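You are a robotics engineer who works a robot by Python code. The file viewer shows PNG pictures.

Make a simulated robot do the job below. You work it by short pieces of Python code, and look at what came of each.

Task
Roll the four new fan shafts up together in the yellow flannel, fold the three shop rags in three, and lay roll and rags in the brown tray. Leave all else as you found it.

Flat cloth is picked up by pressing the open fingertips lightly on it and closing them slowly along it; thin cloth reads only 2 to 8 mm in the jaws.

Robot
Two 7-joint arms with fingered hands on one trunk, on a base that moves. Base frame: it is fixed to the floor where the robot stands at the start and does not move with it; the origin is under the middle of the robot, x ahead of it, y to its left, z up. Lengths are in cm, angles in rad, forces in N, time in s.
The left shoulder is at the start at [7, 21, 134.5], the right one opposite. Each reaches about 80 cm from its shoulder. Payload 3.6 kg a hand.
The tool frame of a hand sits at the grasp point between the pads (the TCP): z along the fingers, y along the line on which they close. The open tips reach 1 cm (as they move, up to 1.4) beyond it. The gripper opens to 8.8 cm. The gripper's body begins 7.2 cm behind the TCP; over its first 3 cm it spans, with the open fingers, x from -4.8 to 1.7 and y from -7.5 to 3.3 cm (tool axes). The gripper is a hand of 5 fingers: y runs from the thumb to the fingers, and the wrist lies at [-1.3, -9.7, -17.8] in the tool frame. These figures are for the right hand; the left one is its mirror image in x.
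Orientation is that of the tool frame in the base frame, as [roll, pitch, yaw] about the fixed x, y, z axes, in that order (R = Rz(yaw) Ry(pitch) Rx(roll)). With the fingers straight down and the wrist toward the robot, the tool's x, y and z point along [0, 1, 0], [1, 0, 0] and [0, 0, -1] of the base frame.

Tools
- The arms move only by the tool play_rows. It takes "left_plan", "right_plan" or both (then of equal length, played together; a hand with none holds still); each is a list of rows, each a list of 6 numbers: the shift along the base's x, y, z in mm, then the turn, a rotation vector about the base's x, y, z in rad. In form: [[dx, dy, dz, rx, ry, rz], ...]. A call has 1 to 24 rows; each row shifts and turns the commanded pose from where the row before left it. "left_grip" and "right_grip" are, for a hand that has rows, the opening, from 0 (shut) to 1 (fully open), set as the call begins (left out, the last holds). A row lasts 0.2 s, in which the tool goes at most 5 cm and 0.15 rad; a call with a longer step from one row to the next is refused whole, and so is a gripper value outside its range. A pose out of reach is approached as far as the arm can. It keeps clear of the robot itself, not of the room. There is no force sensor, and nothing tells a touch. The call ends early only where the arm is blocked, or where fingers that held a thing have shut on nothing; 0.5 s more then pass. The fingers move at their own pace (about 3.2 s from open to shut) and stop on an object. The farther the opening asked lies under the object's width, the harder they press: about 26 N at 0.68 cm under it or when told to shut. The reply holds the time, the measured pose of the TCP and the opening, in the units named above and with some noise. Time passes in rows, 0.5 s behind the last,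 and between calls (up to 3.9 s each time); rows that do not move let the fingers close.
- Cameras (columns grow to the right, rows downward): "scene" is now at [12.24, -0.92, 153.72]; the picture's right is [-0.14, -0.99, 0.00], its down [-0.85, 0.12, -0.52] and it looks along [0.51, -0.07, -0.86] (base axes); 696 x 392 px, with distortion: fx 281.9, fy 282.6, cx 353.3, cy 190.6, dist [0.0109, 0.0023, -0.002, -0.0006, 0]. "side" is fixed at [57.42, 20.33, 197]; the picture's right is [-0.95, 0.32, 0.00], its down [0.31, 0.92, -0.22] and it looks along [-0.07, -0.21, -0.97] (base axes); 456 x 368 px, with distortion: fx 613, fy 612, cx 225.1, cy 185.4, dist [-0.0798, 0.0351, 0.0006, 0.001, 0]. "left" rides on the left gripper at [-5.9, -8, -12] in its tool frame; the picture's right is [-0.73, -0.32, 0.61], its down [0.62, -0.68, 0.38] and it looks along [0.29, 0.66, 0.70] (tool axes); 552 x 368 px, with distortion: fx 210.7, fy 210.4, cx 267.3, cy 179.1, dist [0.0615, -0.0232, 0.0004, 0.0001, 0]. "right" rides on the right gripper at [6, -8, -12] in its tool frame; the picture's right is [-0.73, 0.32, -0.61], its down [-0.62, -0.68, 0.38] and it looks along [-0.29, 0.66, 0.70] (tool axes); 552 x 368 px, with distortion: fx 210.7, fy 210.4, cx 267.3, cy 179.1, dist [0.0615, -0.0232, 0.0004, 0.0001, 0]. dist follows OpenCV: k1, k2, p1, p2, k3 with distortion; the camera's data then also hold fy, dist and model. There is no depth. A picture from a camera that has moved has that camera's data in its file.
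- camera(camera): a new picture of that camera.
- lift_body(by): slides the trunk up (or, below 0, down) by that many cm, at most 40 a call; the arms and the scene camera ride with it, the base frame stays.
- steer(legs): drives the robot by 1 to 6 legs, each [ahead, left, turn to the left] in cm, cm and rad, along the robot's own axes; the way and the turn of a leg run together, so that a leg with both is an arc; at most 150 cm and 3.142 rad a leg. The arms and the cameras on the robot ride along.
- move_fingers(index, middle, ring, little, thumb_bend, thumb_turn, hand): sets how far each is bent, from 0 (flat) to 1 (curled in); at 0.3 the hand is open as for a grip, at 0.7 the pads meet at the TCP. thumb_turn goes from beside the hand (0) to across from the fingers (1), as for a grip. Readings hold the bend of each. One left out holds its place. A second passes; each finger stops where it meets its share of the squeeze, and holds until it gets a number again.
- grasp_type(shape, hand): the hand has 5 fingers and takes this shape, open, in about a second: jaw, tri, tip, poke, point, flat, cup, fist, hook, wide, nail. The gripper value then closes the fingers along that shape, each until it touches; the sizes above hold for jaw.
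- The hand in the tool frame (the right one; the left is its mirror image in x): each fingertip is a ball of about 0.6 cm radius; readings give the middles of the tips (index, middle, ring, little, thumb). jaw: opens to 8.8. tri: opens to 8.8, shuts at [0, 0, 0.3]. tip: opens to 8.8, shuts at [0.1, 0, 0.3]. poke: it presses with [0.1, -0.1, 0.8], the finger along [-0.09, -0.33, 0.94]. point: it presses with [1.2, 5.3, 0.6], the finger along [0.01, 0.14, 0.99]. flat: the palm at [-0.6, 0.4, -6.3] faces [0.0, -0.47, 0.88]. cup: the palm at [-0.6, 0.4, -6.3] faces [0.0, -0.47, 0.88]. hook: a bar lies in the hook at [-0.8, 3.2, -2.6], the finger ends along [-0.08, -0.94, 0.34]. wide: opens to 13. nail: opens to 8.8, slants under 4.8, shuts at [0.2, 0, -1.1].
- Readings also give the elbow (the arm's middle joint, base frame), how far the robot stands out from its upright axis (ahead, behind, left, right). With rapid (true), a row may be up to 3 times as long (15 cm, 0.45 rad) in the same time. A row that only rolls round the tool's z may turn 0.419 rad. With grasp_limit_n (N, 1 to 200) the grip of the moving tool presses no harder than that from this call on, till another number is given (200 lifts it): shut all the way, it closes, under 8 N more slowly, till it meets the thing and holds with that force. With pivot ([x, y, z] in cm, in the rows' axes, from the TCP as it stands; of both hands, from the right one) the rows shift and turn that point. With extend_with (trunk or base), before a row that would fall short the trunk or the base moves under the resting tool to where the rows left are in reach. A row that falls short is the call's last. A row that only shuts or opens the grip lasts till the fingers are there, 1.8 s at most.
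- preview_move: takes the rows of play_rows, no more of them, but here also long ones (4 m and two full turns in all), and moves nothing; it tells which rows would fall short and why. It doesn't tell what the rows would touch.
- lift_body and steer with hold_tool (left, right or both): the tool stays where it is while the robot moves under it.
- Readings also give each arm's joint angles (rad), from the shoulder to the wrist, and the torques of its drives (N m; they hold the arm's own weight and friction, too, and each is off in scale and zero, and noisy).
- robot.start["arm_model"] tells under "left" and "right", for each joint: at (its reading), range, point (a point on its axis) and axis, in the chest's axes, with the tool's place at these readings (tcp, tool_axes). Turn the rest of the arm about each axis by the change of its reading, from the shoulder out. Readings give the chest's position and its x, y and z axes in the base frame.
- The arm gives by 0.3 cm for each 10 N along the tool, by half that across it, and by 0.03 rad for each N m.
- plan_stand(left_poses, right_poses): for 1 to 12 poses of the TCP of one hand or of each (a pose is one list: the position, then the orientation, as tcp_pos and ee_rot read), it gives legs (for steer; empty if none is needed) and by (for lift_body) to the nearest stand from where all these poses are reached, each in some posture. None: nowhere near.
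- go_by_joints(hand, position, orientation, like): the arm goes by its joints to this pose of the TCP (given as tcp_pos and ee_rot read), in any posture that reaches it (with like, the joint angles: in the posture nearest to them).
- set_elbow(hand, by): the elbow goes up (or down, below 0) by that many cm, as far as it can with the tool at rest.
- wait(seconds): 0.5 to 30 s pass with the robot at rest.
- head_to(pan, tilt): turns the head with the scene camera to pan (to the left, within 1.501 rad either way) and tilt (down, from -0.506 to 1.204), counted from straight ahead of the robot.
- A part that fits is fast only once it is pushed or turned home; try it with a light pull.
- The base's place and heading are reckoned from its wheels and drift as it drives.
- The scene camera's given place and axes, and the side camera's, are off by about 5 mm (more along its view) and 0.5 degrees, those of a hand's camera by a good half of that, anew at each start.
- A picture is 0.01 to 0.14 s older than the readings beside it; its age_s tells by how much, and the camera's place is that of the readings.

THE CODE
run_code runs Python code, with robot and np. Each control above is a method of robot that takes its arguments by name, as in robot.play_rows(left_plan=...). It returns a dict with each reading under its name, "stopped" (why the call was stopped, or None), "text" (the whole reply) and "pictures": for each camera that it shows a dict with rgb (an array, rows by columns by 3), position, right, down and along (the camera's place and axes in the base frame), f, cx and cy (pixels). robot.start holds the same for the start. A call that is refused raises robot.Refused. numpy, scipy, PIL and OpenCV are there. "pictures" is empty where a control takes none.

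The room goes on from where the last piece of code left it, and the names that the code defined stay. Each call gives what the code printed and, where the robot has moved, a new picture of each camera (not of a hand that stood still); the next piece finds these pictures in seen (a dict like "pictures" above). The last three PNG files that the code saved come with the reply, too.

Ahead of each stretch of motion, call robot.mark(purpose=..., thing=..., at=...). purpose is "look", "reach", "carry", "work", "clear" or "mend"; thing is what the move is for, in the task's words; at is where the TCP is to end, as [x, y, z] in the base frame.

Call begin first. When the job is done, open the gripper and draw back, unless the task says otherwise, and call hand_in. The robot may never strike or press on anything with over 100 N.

Request:
begin()

```text
The code runs in /workdir/runs/start0.
time_s: 0.0
left_tcp_pos: [49.03, 16.49, 97.2]
left_ee_rot: [-3.14, 0.0, 1.572]
left_opening: 8.78
left_shape: jaw
left_bend: [0.3, 0.3, 0.3, 0.3, 0.3, 0.97]
left_fingertips: [[-0.48, 4.87, 0.18], [0.92, 4.97, 0.27], [2.36, 5.01, -0.04], [3.61, 4.76, -1.6], [0.01, -4.98, 0.09]]
left_joint angles: [0.846, 0.855, -1.351, 1.981, 0.391, -1.197, 1.269]
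left_joint torques: [9.16, 2.64, 5.01, 2.26, -0.44, 0.22, -0.04]
left_elbow: [24.1, 42.3, 120.2]
right_tcp_pos: [48.61, -21.79, 92.88]
right_ee_rot: [-3.142, 0.0, 1.571]
right_opening: 8.78
right_shape: jaw
right_bend: [0.3, 0.3, 0.3, 0.3, 0.3, 0.97]
right_fingertips: [[0.52, 4.96, 0.22], [-0.93, 5.0, 0.3], [-2.36, 4.99, 0.01], [-3.67, 4.78, -1.54], [0.05, -5.0, 0.06]]
right_joint angles: [0.035, 0.33, -0.195, 1.895, 0.157, -1.229, 0.298]
right_joint torques: [6.19, 2.35, 3.0, 5.78, 0.01, 0.5, 0.0]
right_elbow: [10.9, -30.4, 105.4]
trunk travel left (down, up): [-88.1, 5.9]
robot x, y, heading: [-0.31, 0.04, -0.005]
stands out: [55.0, 27.0, 49.0, 37.0]
chest position: [0.29, 0.03, 134.49]
chest axes: [[1.0, 0.0, -0.0022], [0.0, 1.0, -0.0002], [0.0022, 0.0002, 1.0]]
head pan, tilt: [-0.138, 1.028]
at 0 s; pictures: scene, right, left, side
```

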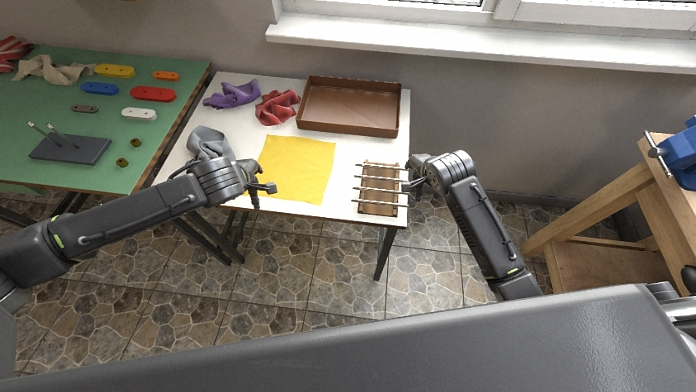

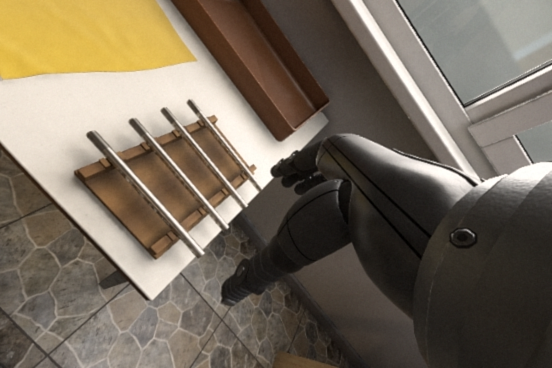

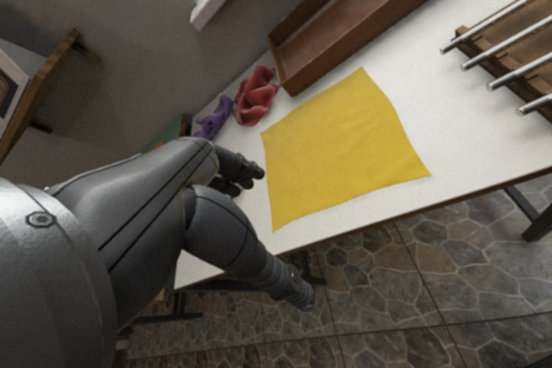

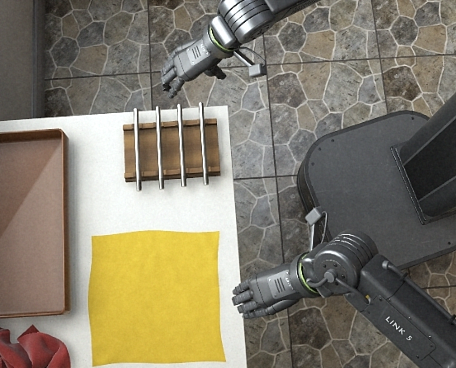

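```python
import cv2, numpy as np
from PIL import Image
print(robot.start.keys())
P0=robot.start['pictures']
for k,v in P0.items():
    print(k,{a:(b if a!='rgb' else b.shape) for a,b in v.items()})
print(robot.start['arm_model'])
def save(pic,name,crop=None,s=3):
    im=pic['rgb'] if isinstance(pic,dict) else pic
    if crop: im=im[crop[1]:crop[3],crop[0]:crop[2]]
    im=cv2.resize(np.ascontiguousarray(im),None,fx=s,fy=s,interpolation=cv2.INTER_CUBIC)
    Image.fromarray(im).save(name)
save(P0['scene'],'a.png',(130,50,450,250),4)
save(P0['side'],'b.png',None,3)
```

```text
dict_keys(['stopped', 'text', 'time_s', 'left_tcp_pos', 'left_ee_rot', 'left_opening', 'left_shape', 'left_bend', 'left_fingertips', 'left_joint angles', 'left_joint torques', 'left_elbow', 'right_tcp_pos', 'right_ee_rot', 'right_opening', 'right_shape', 'right_bend', 'right_fingertips', 'right_joint angles', 'right_joint torques', 'right_elbow', 'trunk travel left (down, up)', 'robot x, y, heading', 'stands out', 'chest position', 'chest axes', 'head pan, tilt', 'pictures', 'arm_model'])
scene {'position': array([ 12.24,  -0.92, 153.72]), 'right': array([-1.373e-01, -9.905e-01,  5.000e-04]), 'down': array([-0.8491,  0.1174, -0.515 ]), 'along': array([ 0.5101, -0.0711, -0.8572]), 'f': 281.9, 'cx': 353.3, 'cy': 190.6, 'fy': 282.6, 'dist': array([ 0.0109,  0.0023, -0.002 , -0.0006,  0.    ]), 'model': 'radial', 'age_s': 0.027, 'rgb': (392, 696, 3)}
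right {'position': array([ 40.71, -15.79, 104.98]), 'right': array([ 0.3234, -0.726 ,  0.6069]), 'down': array([-0.6827, -0.6231, -0.3816]), 'along': array([ 0.6552, -0.291 , -0.6972]), 'f': 210.7, 'cx': 267.3, 'cy': 179.1, 'fy': 210.4, 'dist': array([ 0.0615, -0.0232,  0.0004,  0.0001,  0.    ]), 'model': 'radial', 'age_s': 0.018, 'rgb': (368, 552, 3)}
left {'position': array([ 41.05,  10.51, 109.24]), 'right': array([-0.3244, -0.7261, -0.6063]), 'down': array([-0.682 ,  0.6236, -0.382 ]), 'along': array([ 0.6555,  0.2896, -0.6975]), 'f': 210.7, 'cx': 267.3, 'cy': 179.1, 'fy': 210.4, 'dist': array([ 0.0615, -0.0232,  0.0004,  0.0001,  0.    ]), 'model': 'radial', 'age_s': 0.024, 'rgb': (368, 552, 3)}
side {'position': array([ 57.42,  20.33, 197.  ]), 'right': array([-0.947 ,  0.3213,  0.    ]), 'down': array([ 0.3132,  0.9231, -0.2233]), 'along': array([-0.0717, -0.2114, -0.9748]), 'f': 613.0, 'cx': 225.1, 'cy': 185.4, 'fy': 612.0, 'dist': array([-0.0798,  0.0351,  0.0006,  0.001 ,  0.    ]), 'model': 'radial', 'age_s': 0.02, 'rgb': (368, 456, 3)}
{'left': {'at': [0.84701, 0.85521, -1.35088, 1.98147, 0.3913, -1.19747, 1.26833], 'range': [[-1.15192, 2.96706], [-0.40143, 2.56563], [-2.56563, 2.56563], [0.03491, 2.51327], [-2.86234, 2.86234], [-1.41372, 1.41372], [-3.00197, 3.00197]], 'point': [[6.71, 14.21, 0.03], [6.71, 21.0, 0.03], [11.24, 27.95, -3.95], [23.85, 42.29, -14.2], [30.1, 35.28, -16.88], [38.86, 17.69, -19.31], [42.18, 17.7, -23.7]], 'axis': [[0.0, -1.0, -0.0002], [0.6606, -0.0002, 0.7507], [-0.4925, -0.7548, 0.4332], [-0.5211, -0.1429, -0.8414], [-0.4425, 0.8883, 0.1232], [-0.7601, -0.2986, -0.5772], [-0.6046, -0.0009, 0.7966]], 'slides': [False, False, False, False, False, False, False], 'tcp': [48.61, 16.45, -37.06], 'tool_axes': [[-0.0011, 1.0, 0.0004],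 [1.0, 0.0011, 0.0035], [0.0034, 0.0004, -1.0]]}, 'right': {'at': [0.03508, 0.32917, -0.1953, 1.89508, 0.15795, -1.22801, 0.29793], 'range': [[-1.15192, 2.96706], [-0.40143, 2.56563], [-2.56563, 2.56563], [0.03491, 2.51327], [-2.86234, 2.86234], [-1.41372, 1.41372], [-3.00197, 3.00197]], 'point': [[6.71, -14.27, 0.03], [6.71, -21.06, 0.02], [7.03, -24.03, -8.68], [10.65, -30.44, -29.06], [20.24, -28.58, -29.12], [38.46, -23.09, -23.64], [41.78, -23.09, -28.02]], 'axis': [[0.0, -1.0, -0.0002], [-0.9993, 0.0, -0.0373], [0.0353, -0.3231, -0.9457], [0.182, -0.9284, 0.3239], [0.9202, 0.2769, 0.2766], [0.2343, -0.9558, 0.1776], [0.6046, 0.0002, -0.7965]], 'slides': [False, False, False, False, False, False, False], 'tcp': [48.21, -21.83, -41.39], 'tool_axes': [[-0.0004, 1.0, -0.0001], [1.0, 0.0004, 0.0035], [0.0035, -0.0001, -1.0]]}}
at 0 s; pictures: a.png, b.png
```

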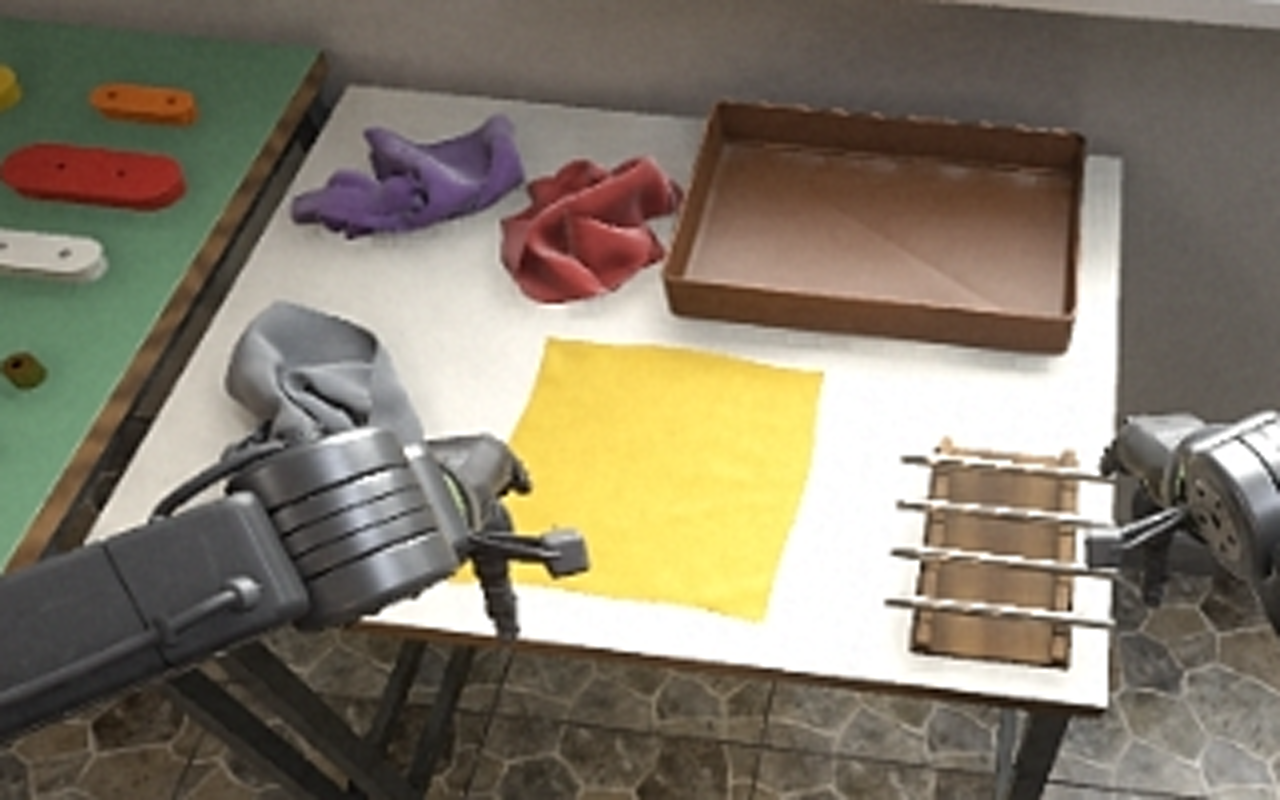

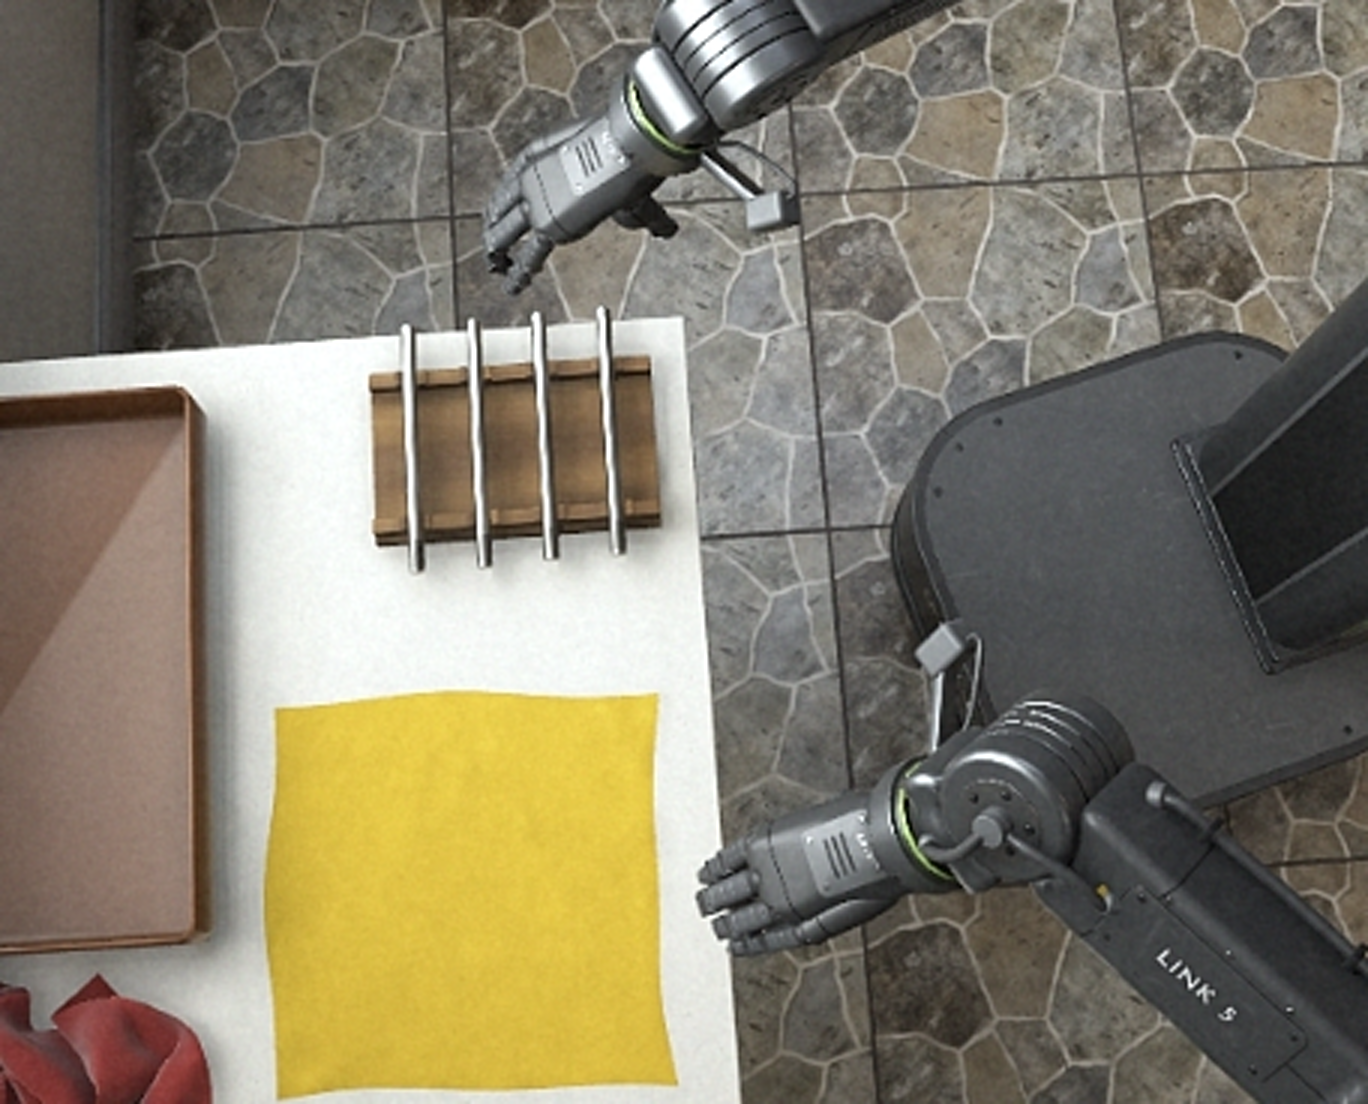

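```python
from scipy.spatial.transform import Rotation as Rot
def K(p): return np.array([[p['f'],0,p['cx']],[0,p.get('fy',p['f']),p['cy']],[0,0,1.]])
def Rc(p): return np.array([p['right'],p['down'],p['along']])
def ray(p,uv):
    n=cv2.undistortPointsIter(np.array([[uv]],float),K(p),np.array(p['dist'],float),None,None,(3,50,1e-9))[0,0]
    d=Rc(p).T@np.array([n[0],n[1],1.]); return np.array(p['position'],float),d/np.linalg.norm(d)
def onz(p,uv,z):
    o,d=ray(p,uv); return o+d*(z-o[2])/d[2]
def proj(p,X):
    X=np.atleast_2d(np.array(X,float)); c=(X-p['position'])@Rc(p).T
    uv,_=cv2.projectPoints(c,np.zeros(3),np.zeros(3),K(p),np.array(p['dist'],float)); return uv[:,0]
def tri(*obs):
    A=np.zeros((3,3));b=np.zeros(3);rs=[]
    for p,uv in obs:
        o,d=ray(p,uv);M=np.eye(3)-np.outer(d,d);A+=M;b+=M@o;rs.append((o,M))
    X=np.linalg.solve(A,b); return X.round(2),[round(float(np.linalg.norm(M@(X-o))),2) for o,M in rs]
np.set_printoptions(suppress=True,precision=2,linewidth=150)
sc,sd,L,R=P0['scene'],P0['side'],P0['left'],P0['right']
def S(x,y): return (130+(x+.5)/4-.5,50+(y+.5)/4-.5)
def D(x,y): return ((x+.5)/3-.5,(y+.5)/3-.5)
print('flannel far right',tri((sc,S(824,373)),(sd,D(275,709)),(L,(362,66))))
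print('flannel near right',tri((sc,S(764,621)),(sd,D(659,693)),(L,(431,176))))
print('flannel far left',tri((sc,S(548,338)),(sd,D(278,1098)),(L,(260,133))))
print('flannel near left',tri((sd,D(678,1085)),(L,(273,232))))
print('table near right',tri((sc,S(1107,706)),(sd,D(683,317)),(R,(149,299))))
save(L,'a.png',None,3);save(R,'b.png',None,3);save(sc,'c.png',(0,20,240,220),5)
```

```text
flannel far right (array([76.76, -3.99, 78.3 ]), [0.33, 0.2, 0.25])
flannel near right (array([52.59,  3.22, 79.15]), [0.39, 0.29, 0.56])
flannel far left (array([83.44, 19.69, 78.76]), [0.32, 0.17, 0.28])
flannel near left (array([59.41, 26.8 , 78.13]), [0.11, 0.11])
table near right (array([ 42.87, -20.81,  78.98]), [0.19, 0.2, 0.05])
at 0 s; pictures: a.png, b.png, c.png
```

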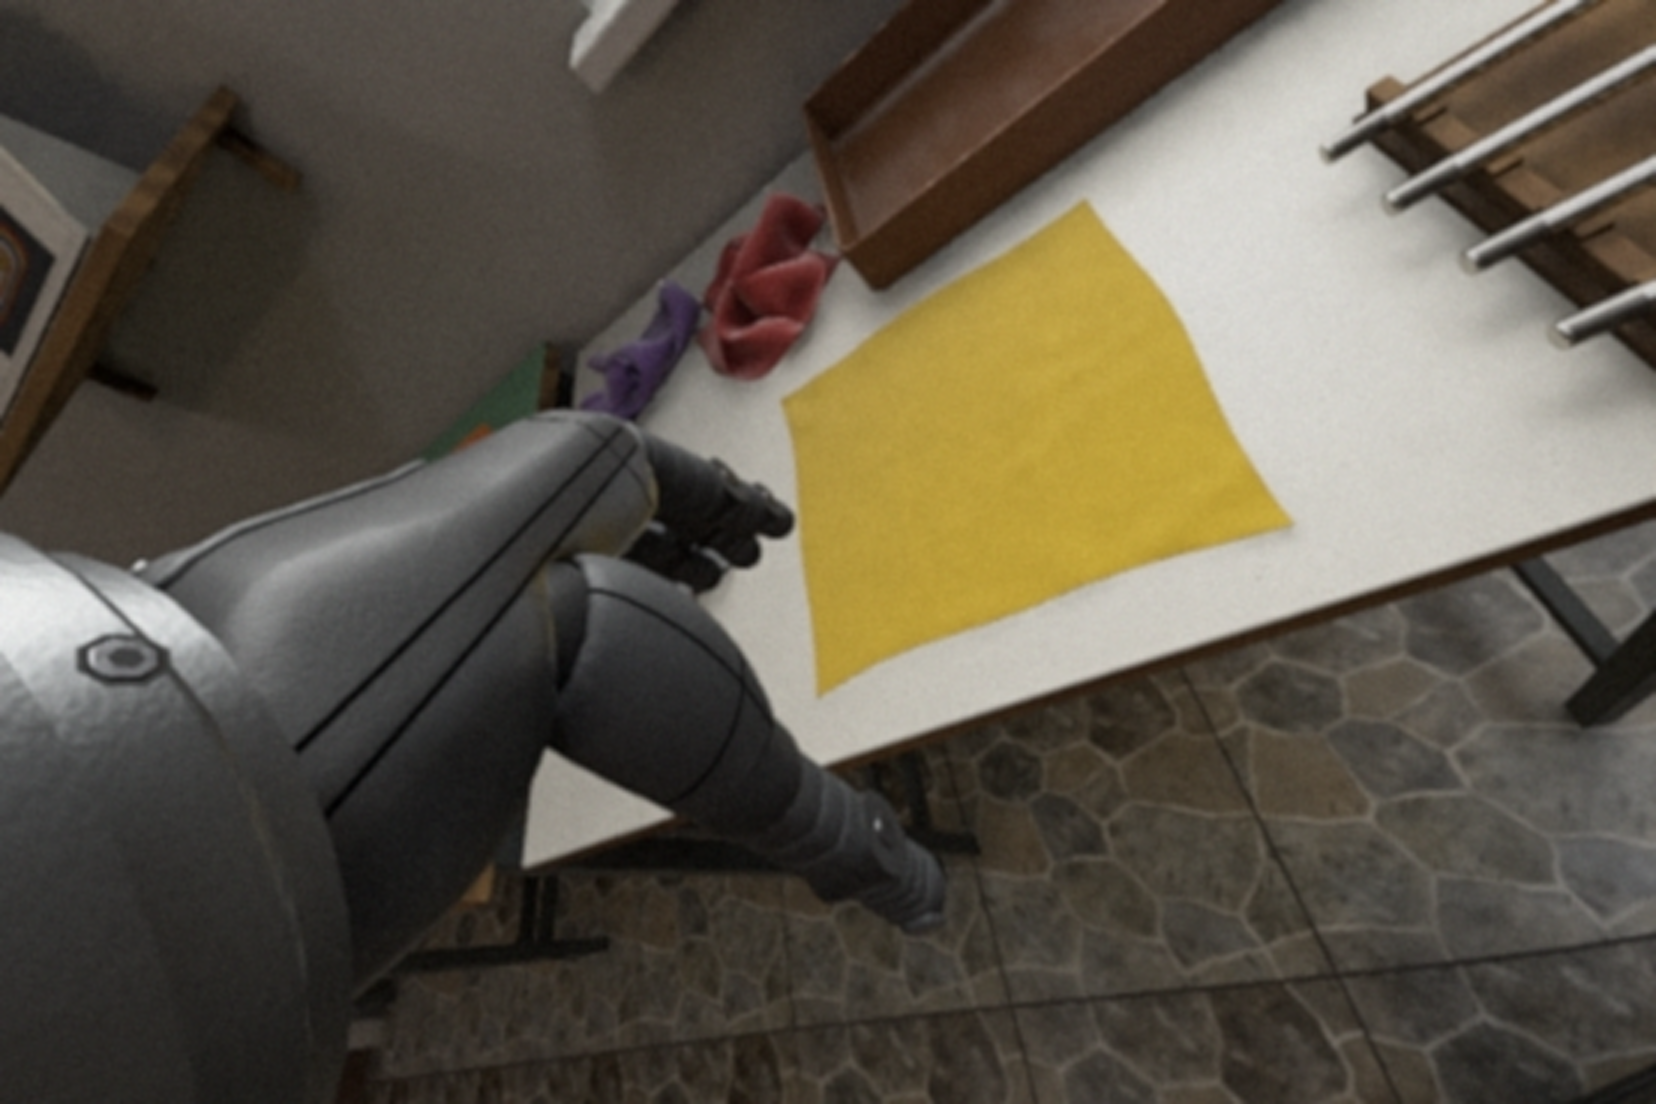

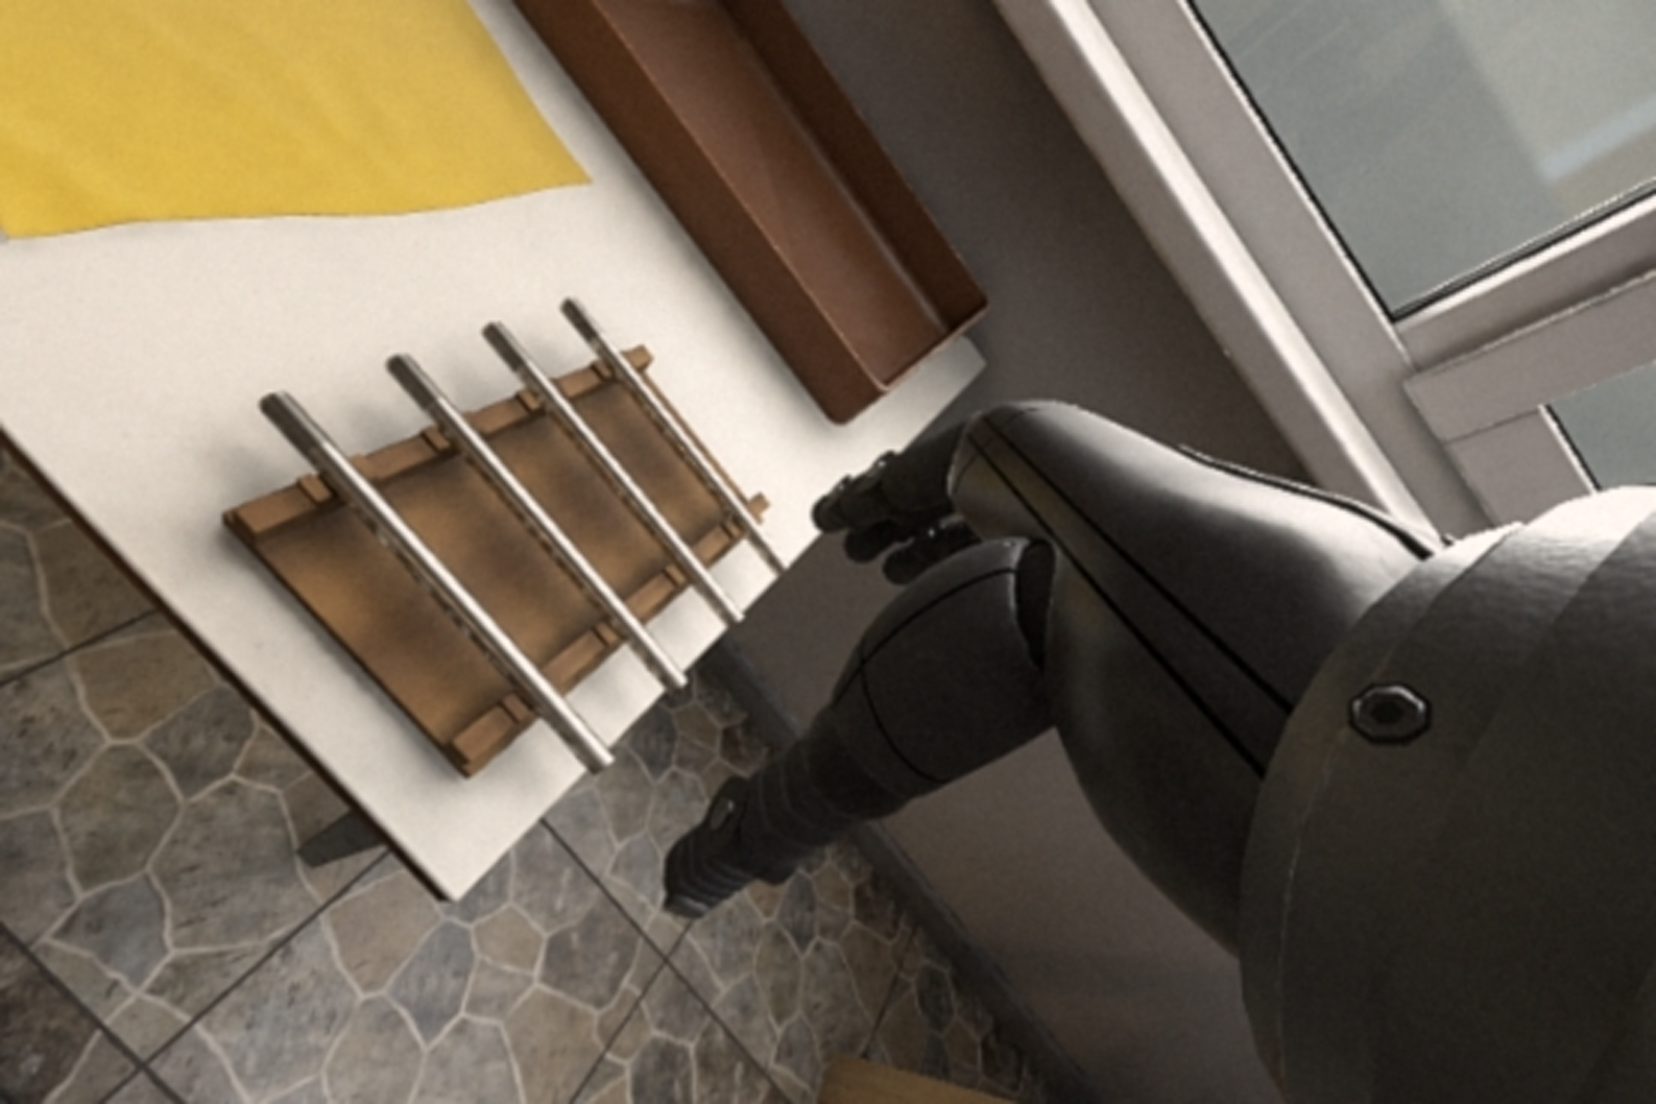

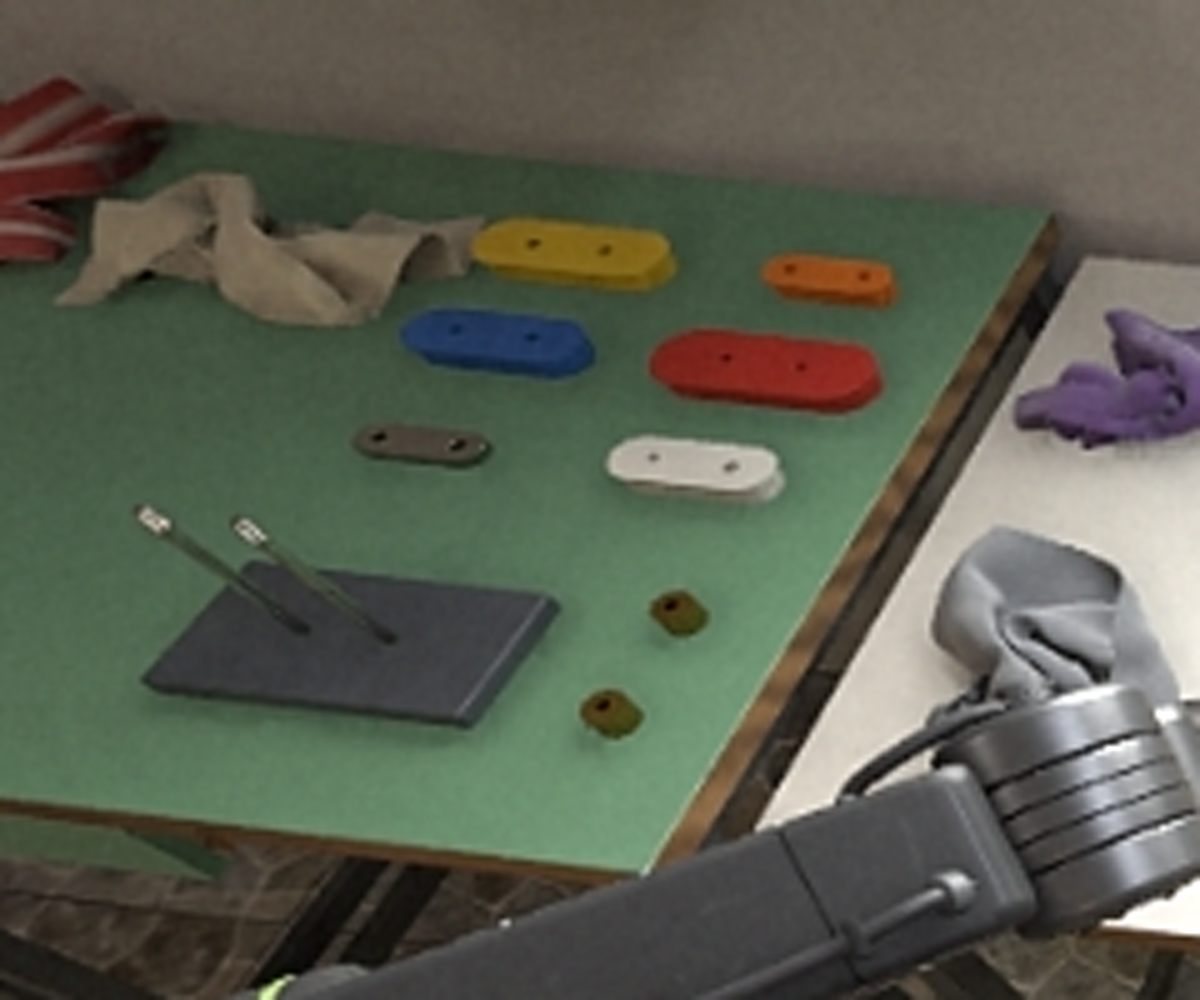

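```python
print('shaft left ends')
for a,b,c,d in [((886,602),(619,553),(1560,336),(272,400)),((892,552),(550,557),(1470,261),(397,360)),((897,505),(485,566),(1389,203),(492,327)),((901,460),(417,571),(1326,153),(569,303))]:
    print(tri((sc,S(*a)),(sd,D(*b)),(L,D(*c)),(R,D(*d))), tri((L,D(*c)),(R,D(*d))))
print('right ends')
for b,d in [((603,308),(603,764)),((536,313),(679,683)),((473,319),(738,620)),((407,325),(783,573))]:
    print(tri((sd,D(*b)),(R,D(*d))))
print('flannel FR',tri((L,(362,66)),(R,D(592,183))),'NR',tri((L,(431,174)),(R,D(8,239))))
print('tray near right top',tri((sc,S(1074,318)),(sd,D(186,388)),(R,D(884,390))))
print('tray near left top',tri((sc,S(665,277)),(sd,D(194,941)),(L,D(842,252))))
print('tray far left top',tri((sc,S(718,101)),(L,D(806,104))))
print('tray far right top',tri((sc,S(1086,134)),(R,D(988,299))))
ZT=78.6
for n,p in [('FL',(350,86)),('FR',(1122,157)),('NR',(1107,706)),('N',(360,620)),('Lft',(90,535))]: print(n,onz(sc,S(*p),ZT))
print('NL',onz(L,D(523,868),ZT))
for p in [(683,317),(741,1100),(0,364)]: print(onz(sd,D(*p),ZT))
```

```text
shaft left ends
(array([52.36, -6.16, 80.64]), [0.33, 0.21, 0.27, 0.19]) (array([52.38, -6.23, 80.4 ]), [0.2, 0.2])
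(array([56.63, -7.27, 80.65]), [0.38, 0.28, 0.27, 0.15]) (array([56.62, -7.32, 80.48]), [0.19, 0.19])
(array([60.88, -8.18, 80.65]), [0.31, 0.17, 0.2, 0.23]) (array([61.01, -8.29, 80.44]), [0.18, 0.18])
(array([65.16, -9.23, 80.64]), [0.43, 0.22, 0.18, 0.28]) (array([65.35, -9.39, 80.41]), [0.17, 0.17])
right ends
(array([ 48.03, -22.49,  81.19]), [0.07, 0.07])
(array([ 52.37, -23.66,  80.92]), [0.1, 0.1])
(array([ 56.51, -24.62,  81.07]), [0.05, 0.05])
(array([ 60.83, -25.85,  80.58]), [0.04, 0.04])
flannel FR (array([77.24, -4.3 , 77.76]), [0.16, 0.16]) NR (array([52.89,  2.99, 77.91]), [0.18, 0.18])
tray near right top (array([ 75.72, -25.25,  83.32]), [0.35, 0.09, 0.26])
tray near left top (array([84.81,  8.9 , 83.27]), [0.29, 0.15, 0.17])
tray far left top (array([108.42,   2.71,  82.57]), [0.31, 0.31])
tray far right top (array([ 98.26, -31.08,  83.28]), [0.04, 0.04])
FL [121.32  40.59  78.6 ]
FR [100.14 -35.81  78.6 ]
NR [ 42.99 -20.71  78.6 ]
N [57.54 33.35 78.6 ]
Lft [68.08 54.88 78.6 ]
NL [62.83 55.35 78.6 ]
[ 42.87 -21.14  78.6 ]
[56.06 28.81 78.6 ]
[ 88.24 -33.14  78.6 ]
at 0 s; pictures: none, as the robot has not moved
```

```python
ZT=78.1
YAW=-0.256
O=np.array([42.9,-21.0]);U=np.array([np.cos(YAW),np.sin(YAW)]);V=np.array([-np.sin(YAW),np.cos(YAW)])
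def T2B(u,v,z=None):
    p=O+u*U+v*V; return np.array([p[0],p[1],ZT if z is None else z])
def B2T(X):
    X=np.array(X,float);d=X[:2]-O; return np.array([d@U,d@V,X[2]])
def ortho(p,name=None,ur=(-5,65),vr=(-5,85),z=None,s=14,grid=5):
    z=ZT if z is None else z
    us=np.arange(ur[1],ur[0],-1/s);vs=np.arange(vr[1],vr[0],-1/s)
    vv,uu=np.meshgrid(vs,us)
    X=np.stack([O[0]+uu*U[0]+vv*V[0],O[1]+uu*U[1]+vv*V[1],np.full(uu.shape,z)],-1)
    c=(X-p['position'])@Rc(p).T
    zz=np.maximum(c[...,2],1e-3);x=c[...,0]/zz;y=c[...,1]/zz;k1,k2,p1,p2,k3=p['dist'];r2=x*x+y*y
    f=1+k1*r2+k2*r2*r2;xd=x*f+2*p1*x*y+p2*(r2+2*x*x);yd=y*f+p1*(r2+2*y*y)+2*p2*x*y
    mx=(p['f']*xd+p['cx']).astype(np.float32);my=(p['fy']*yd+p['cy']).astype(np.float32)
    mx[(c[...,2]<1)|(r2>3.2)]=-10
    im=cv2.remap(np.ascontiguousarray(p['rgb']),mx,my,cv2.INTER_CUBIC)
    if grid:
        ov=im.copy()
        for u in range(int(np.ceil(ur[0]/grid))*grid,int(ur[1])+1,grid):
            yy=int(round((ur[1]-u)*s));cv2.line(ov,(0,yy),(im.shape[1],yy),(0,160,255),1)
        for v in range(int(np.ceil(vr[0]/grid))*grid,int(vr[1])+1,grid):
            xx=int(round((vr[1]-v)*s));cv2.line(ov,(xx,0),(xx,im.shape[0]),(0,160,255),1)
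        im=cv2.addWeighted(ov,.35,im,.65,0)
        for u in range(int(np.ceil(ur[0]/grid))*grid,int(ur[1])+1,grid):
            cv2.putText(im,str(u),(2,int((ur[1]-u)*s)-2),0,.45,(0,255,0),1)
        for v in range(int(np.ceil(vr[0]/grid))*grid,int(vr[1])+1,grid):
            cv2.putText(im,str(v),(int((vr[1]-v)*s)+2,12),0,.45,(0,255,0),1)
    if name: Image.fromarray(im).save(name)
    return im
ortho(sc,'a.png');ortho(sd,'b.png')
for X in [[52.38,-6.23,80.5],[56.62,-7.32,80.5],[61,-8.29,80.5],[65.3,-9.35,80.5],[48.03,-22.49,81],[52.37,-23.66,81],[56.51,-24.62,81],[60.83,-25.85,80.6],[75.72,-25.25,83.3],[84.8,8.9,83.3],[108.4,2.7,82.6],[98.26,-31.08,83.3],[77.1,-4.2,78],[52.8,3.1,78],[83.6,19.7,78],[59.4,26.8,78]]: print(B2T(X))
```

```text
[ 5.43 16.69 80.5 ]
[ 9.81 16.71 80.5 ]
[14.29 16.88 80.5 ]
[18.72 16.94 80.5 ]
[ 5.34 -0.14 81.  ]
[ 9.83 -0.18 81.  ]
[14.08 -0.06 81.  ]
[18.57 -0.15 80.6 ]
[32.83  4.2  83.3 ]
[32.96 39.54 83.3 ]
[57.36 39.51 82.6 ]
[56.11  4.27 83.3 ]
[28.83 24.91 78.  ]
[ 3.47 25.82 78.  ]
[29.07 49.68 78.  ]
[ 3.86 50.42 78.  ]
at 0 s; pictures: a.png, b.png
```

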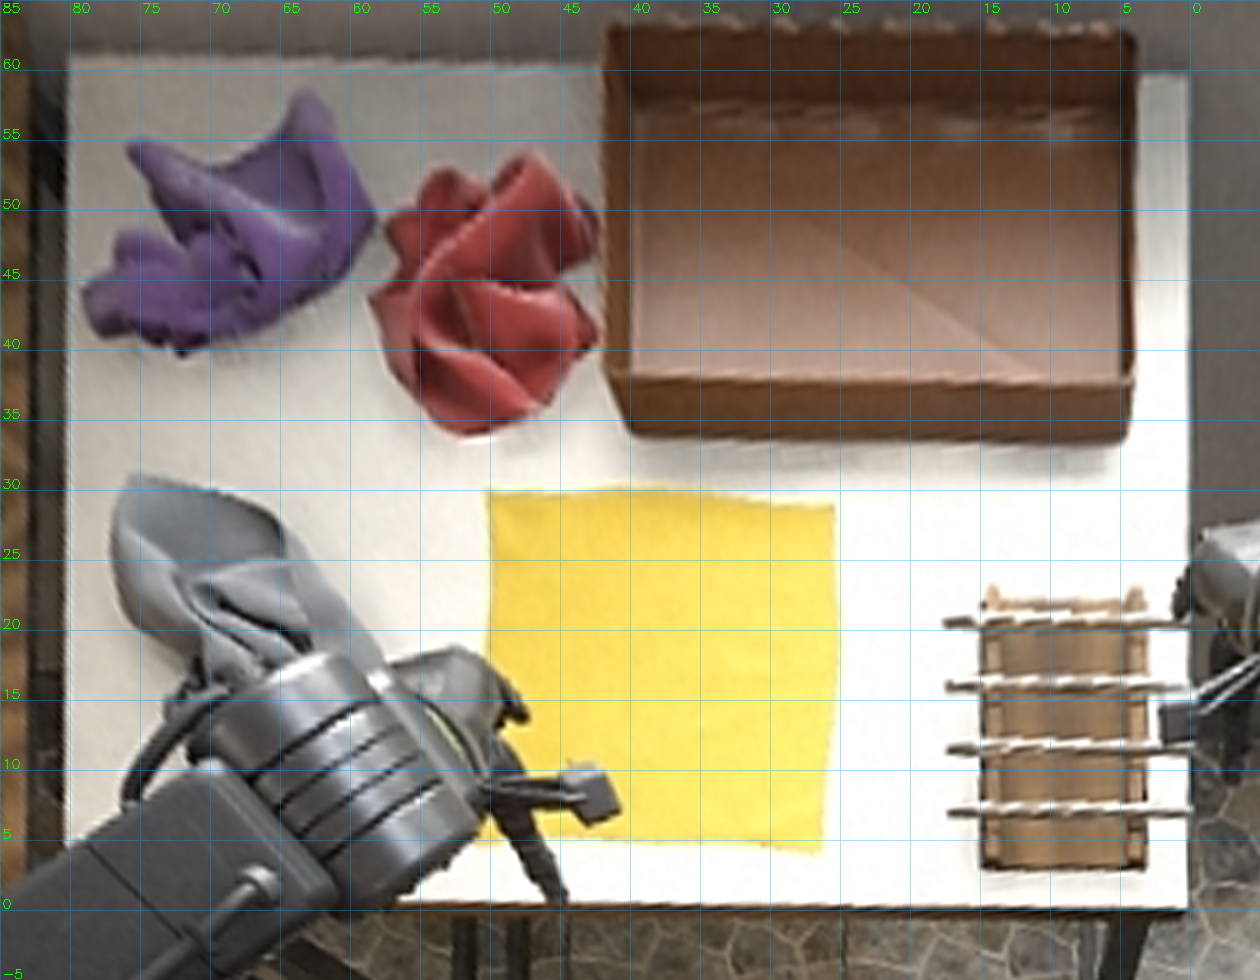

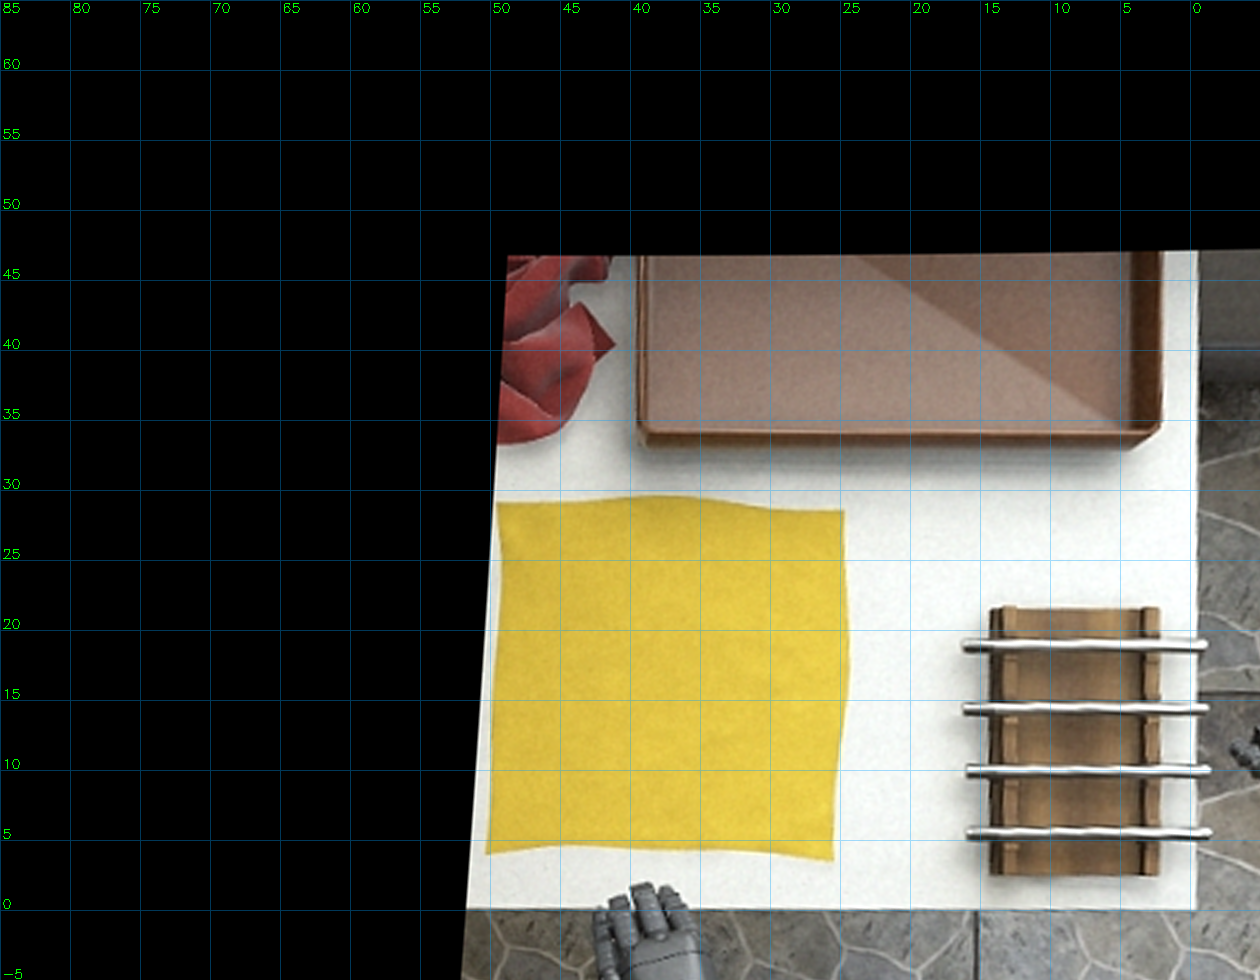

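```python
from scipy.optimize import least_squares
AM=robot.start['arm_model']
def fk(h,q):
    m=AM[h];Rm=np.eye(3);t=np.zeros(3);pts=[]
    for i in range(7):
        a=np.array(m['axis'][i]);a=a/np.linalg.norm(a);p=np.array(m['point'][i]);pts.append(Rm@p+t)
        th=q[i]-m['at'][i];Kx=np.array([[0,-a[2],a[1]],[a[2],0,-a[0]],[-a[1],a[0],0]])
        r=np.eye(3)+np.sin(th)*Kx+(1-np.cos(th))*Kx@Kx
        t=t+Rm@(p-r@p);Rm=Rm@r
    return Rm@np.array(m['tcp'])+t,Rm@np.array(m['tool_axes']).T,pts
def ik(h,p,Rt,q0=None,n=4,marg=0.05):
    m=AM[h];lo=np.array(m['range'])[:,0]+marg;hi=np.array(m['range'])[:,1]-marg;best=None
    rs=np.random.RandomState(0)
    for k in range(n):
        qs=np.array(m['at'] if q0 is None else q0,float) if k==0 else np.array(m['at'])+rs.randn(7)*.6
        qs=np.clip(qs,lo+1e-3,hi-1e-3)
        def f(q):
            pp,RR,_=fk(h,q);return np.r_[pp-p,20*Rot.from_matrix(Rt@RR.T).as_rotvec(),0.02*(q-qs)]
        s=least_squares(f,qs,bounds=(lo,hi),max_nfev=60);e=np.linalg.norm(s.fun[:6])
        if best is None or e<best[0]: best=(e,s.x)
        if e<0.1:break
    return best
R0=np.array([[0,1,0],[1,0,0],[0,0,-1.]])
def Rrel(yaw=0,tilt=0,roll=0):
    # yaw: left positive (deg); tilt>0: wrist goes toward finger side (forward); roll>0: top goes to the right
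    return Rot.from_euler('z',yaw,degrees=True).as_matrix()@Rot.from_euler('y',tilt,degrees=True).as_matrix()@Rot.from_euler('x',roll,degrees=True).as_matrix()@R0
# base outline from side camera
for z in (25,35):
  print([onz(sd,D(*p),z).round(0) for p in [(893,540),(925,450),(960,410),(1230,335),(940,640)]])
print('column', [onz(sd,D(*p),30).round(0) for p in [(1175,440),(1272,672)]])
for hz in (134.5,125,115):
  for dx in (36,44,52):
    out=[]
    for tilt in (-60,-30,0,20,40,60):
        e,q=ik('right',np.array([dx,-8,80-hz]),Rrel(0,tilt),n=3);out.append(round(e,1))
    print(hz,dx,out)
```

```text
[array([ 24., -12.,  25.]), array([ 18., -19.,  25.]), array([ 14., -22.,  25.]), array([-15., -21.,  25.]), array([24., -1., 25.])]
[array([ 26., -10.,  35.]), array([ 21., -17.,  35.]), array([ 16., -20.,  35.]), array([-10., -18.,  35.]), array([26.,  0., 35.])]
column [array([ -3., -12.,  30.]), array([-4., 12., 30.])]
134.5 36 [np.float64(0.0), np.float64(0.0), np.float64(0.0), np.float64(0.0), np.float64(0.0), np.float64(0.0)]
134.5 44 [np.float64(0.0), np.float64(0.0), np.float64(0.0), np.float64(0.0), np.float64(0.0), np.float64(1.2)]
134.5 52 [np.float64(0.5), np.float64(0.0), np.float64(0.0), np.float64(0.0), np.float64(1.0), np.float64(5.7)]
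125 36 [np.float64(0.0), np.float64(0.0), np.float64(0.0), np.float64(0.0), np.float64(0.0), np.float64(0.0)]
125 44 [np.float64(0.0), np.float64(0.0), np.float64(0.0), np.float64(0.0), np.float64(0.0), np.float64(0.0)]
125 52 [np.float64(0.0), np.float64(0.0), np.float64(0.0), np.float64(0.0), np.float64(0.0), np.float64(2.4)]
115 36 [np.float64(0.0), np.float64(0.0), np.float64(0.0), np.float64(0.0), np.float64(0.0), np.float64(0.0)]
115 44 [np.float64(0.0), np.float64(0.0), np.float64(0.0), np.float64(0.0), np.float64(0.0), np.float64(0.0)]
115 52 [np.float64(0.0), np.float64(0.0), np.float64(0.0), np.float64(0.0), np.float64(0.0), np.float64(0.8)]
at 0 s; pictures: none, as the robot has not moved
```

```python
print('sill',tri((sc,(266,36)),(L,D(572,60))),tri((sc,(268,42)),(L,D(597,90))))
LOG=[];ST=dict(robot.start);CMD={}
def meas(h,r=None):
    r=ST if r is None else r
    return np.array(r[h+'_tcp_pos'],float),Rot.from_euler('xyz',r[h+'_ee_rot']).as_matrix()
def sync(*hs):
    for h in hs or ('left','right'): CMD[h]=meas(h)
def upd(r):
    ST.update({k:v for k,v in r.items() if k!='pictures'});LOG.append(r)
    if r.get('stopped'): print('STOPPED:',r['stopped'])
    return r
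tgt=T2B(-27,37)[:2];x,y,hd=ST['robot x, y, heading'];th=YAW-hd
d=tgt-np.array([x,y]);a=-(hd+th/2);leg=np.array([[np.cos(a),-np.sin(a)],[np.sin(a),np.cos(a)]])@d/np.sinc(th/2/np.pi)
print(tgt,leg,th)
robot.mark(purpose='reach',thing='fan shafts',at=list(T2B(20,15,93)))
r=upd(robot.steer(legs=[[float(leg[0]),float(leg[1]),float(th)]]))
r=upd(robot.head_to(pan=0.0,tilt=1.0))
print(r['text'])
```

```text
sill (array([109.  ,  15.25,  98.5 ]), [0.03, 0.03]) (array([110.33,  15.44,  95.65]), [0.06, 0.06])
[26.15 21.63] [23.49 24.92] -0.251
time_s: 3.5
left_tcp_pos: [77.7, 25.25, 97.21]
left_ee_rot: [-3.14, 0.0, 1.318]
left_opening: 8.78
left_shape: jaw
left_bend: [0.3, 0.3, 0.3, 0.3, 0.3, 0.97]
left_fingertips: [[-0.48, 4.87, 0.18], [0.92, 4.97, 0.27], [2.36, 5.01, -0.04], [3.61, 4.76, -1.6], [0.01, -4.98, 0.09]]
left_joint angles: [0.848, 0.855, -1.351, 1.981, 0.393, -1.197, 1.267]
left_joint torques: [9.02, 2.85, 5.09, 2.49, -0.38, 0.23, 0.02]
left_elbow: [60.1, 56.5, 120.2]
right_tcp_pos: [67.65, -11.72, 92.9]
right_ee_rot: [-3.14, 0.0, 1.316]
right_opening: 8.78
right_shape: jaw
right_bend: [0.3, 0.3, 0.3, 0.3, 0.3, 0.97]
right_fingertips: [[0.52, 4.96, 0.22], [-0.93, 5.0, 0.3], [-2.36, 4.99, 0.01], [-3.67, 4.78, -1.54], [0.05, -5.0, 0.06]]
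right_joint angles: [0.035, 0.33, -0.195, 1.895, 0.159, -1.23, 0.298]
right_joint torques: [5.75, 2.55, 3.05, 5.83, -0.03, 0.51, 0.03]
right_elbow: [29.0, -10.6, 105.4]
trunk travel left (down, up): [-88.1, 5.9]
robot x, y, heading: [26.25, 21.68, -0.256]
stands out: [55.0, 27.0, 49.0, 37.0]
chest position: [26.39, 21.56, 134.49]
chest axes: [[0.9678, -0.2517, -0.0022], [0.2517, 0.9678, -0.0002], [0.0022, -0.0003, 1.0]]
head pan, tilt: [0.002, 1.0]
at 3 s; pictures: scene, right, left, side
```

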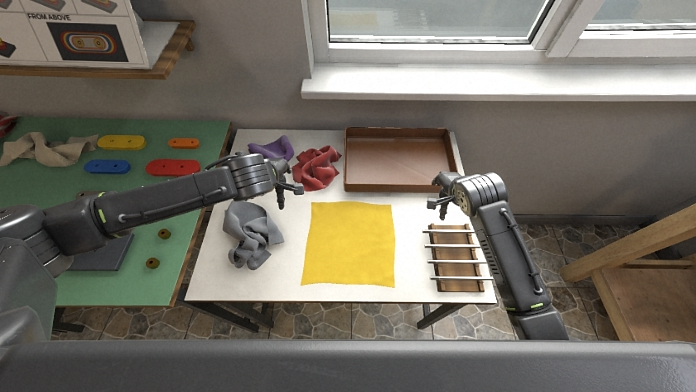

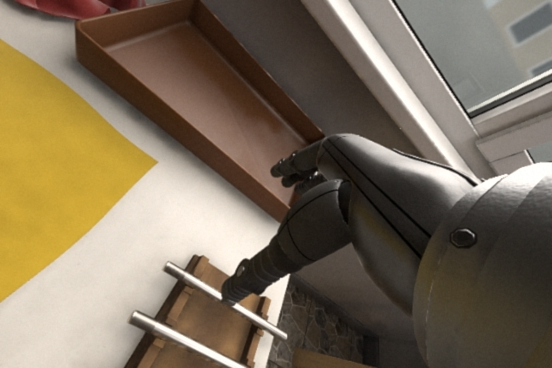

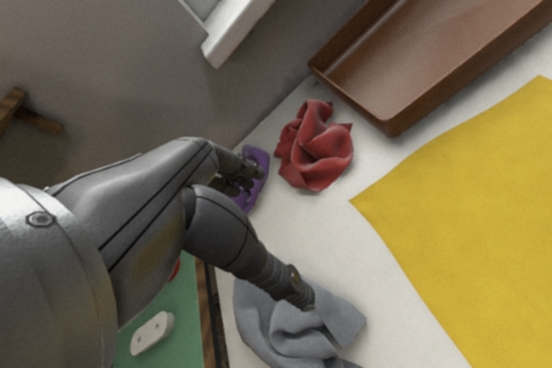

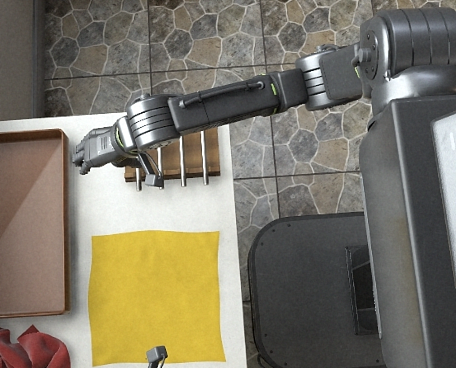

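```python
P1=dict(seen)
ortho(P1['scene'],'a.png')
save(P1['right'],'b.png',None,3);save(P1['left'],'c.png',None,3)
for k,v in P1.items(): print(k,v['position'],v['along'])
```

```text
scene [ 38.19  18.5  153.91] [ 0.52 -0.13 -0.84]
right [ 61.53  -3.9  104.99] [ 0.56 -0.45 -0.7 ]
left [ 68.49  21.45 109.27] [ 0.71  0.11 -0.7 ]
side [ 57.42  20.33 197.  ] [-0.07 -0.21 -0.97]
at 3 s; pictures: a.png, b.png, c.png
```

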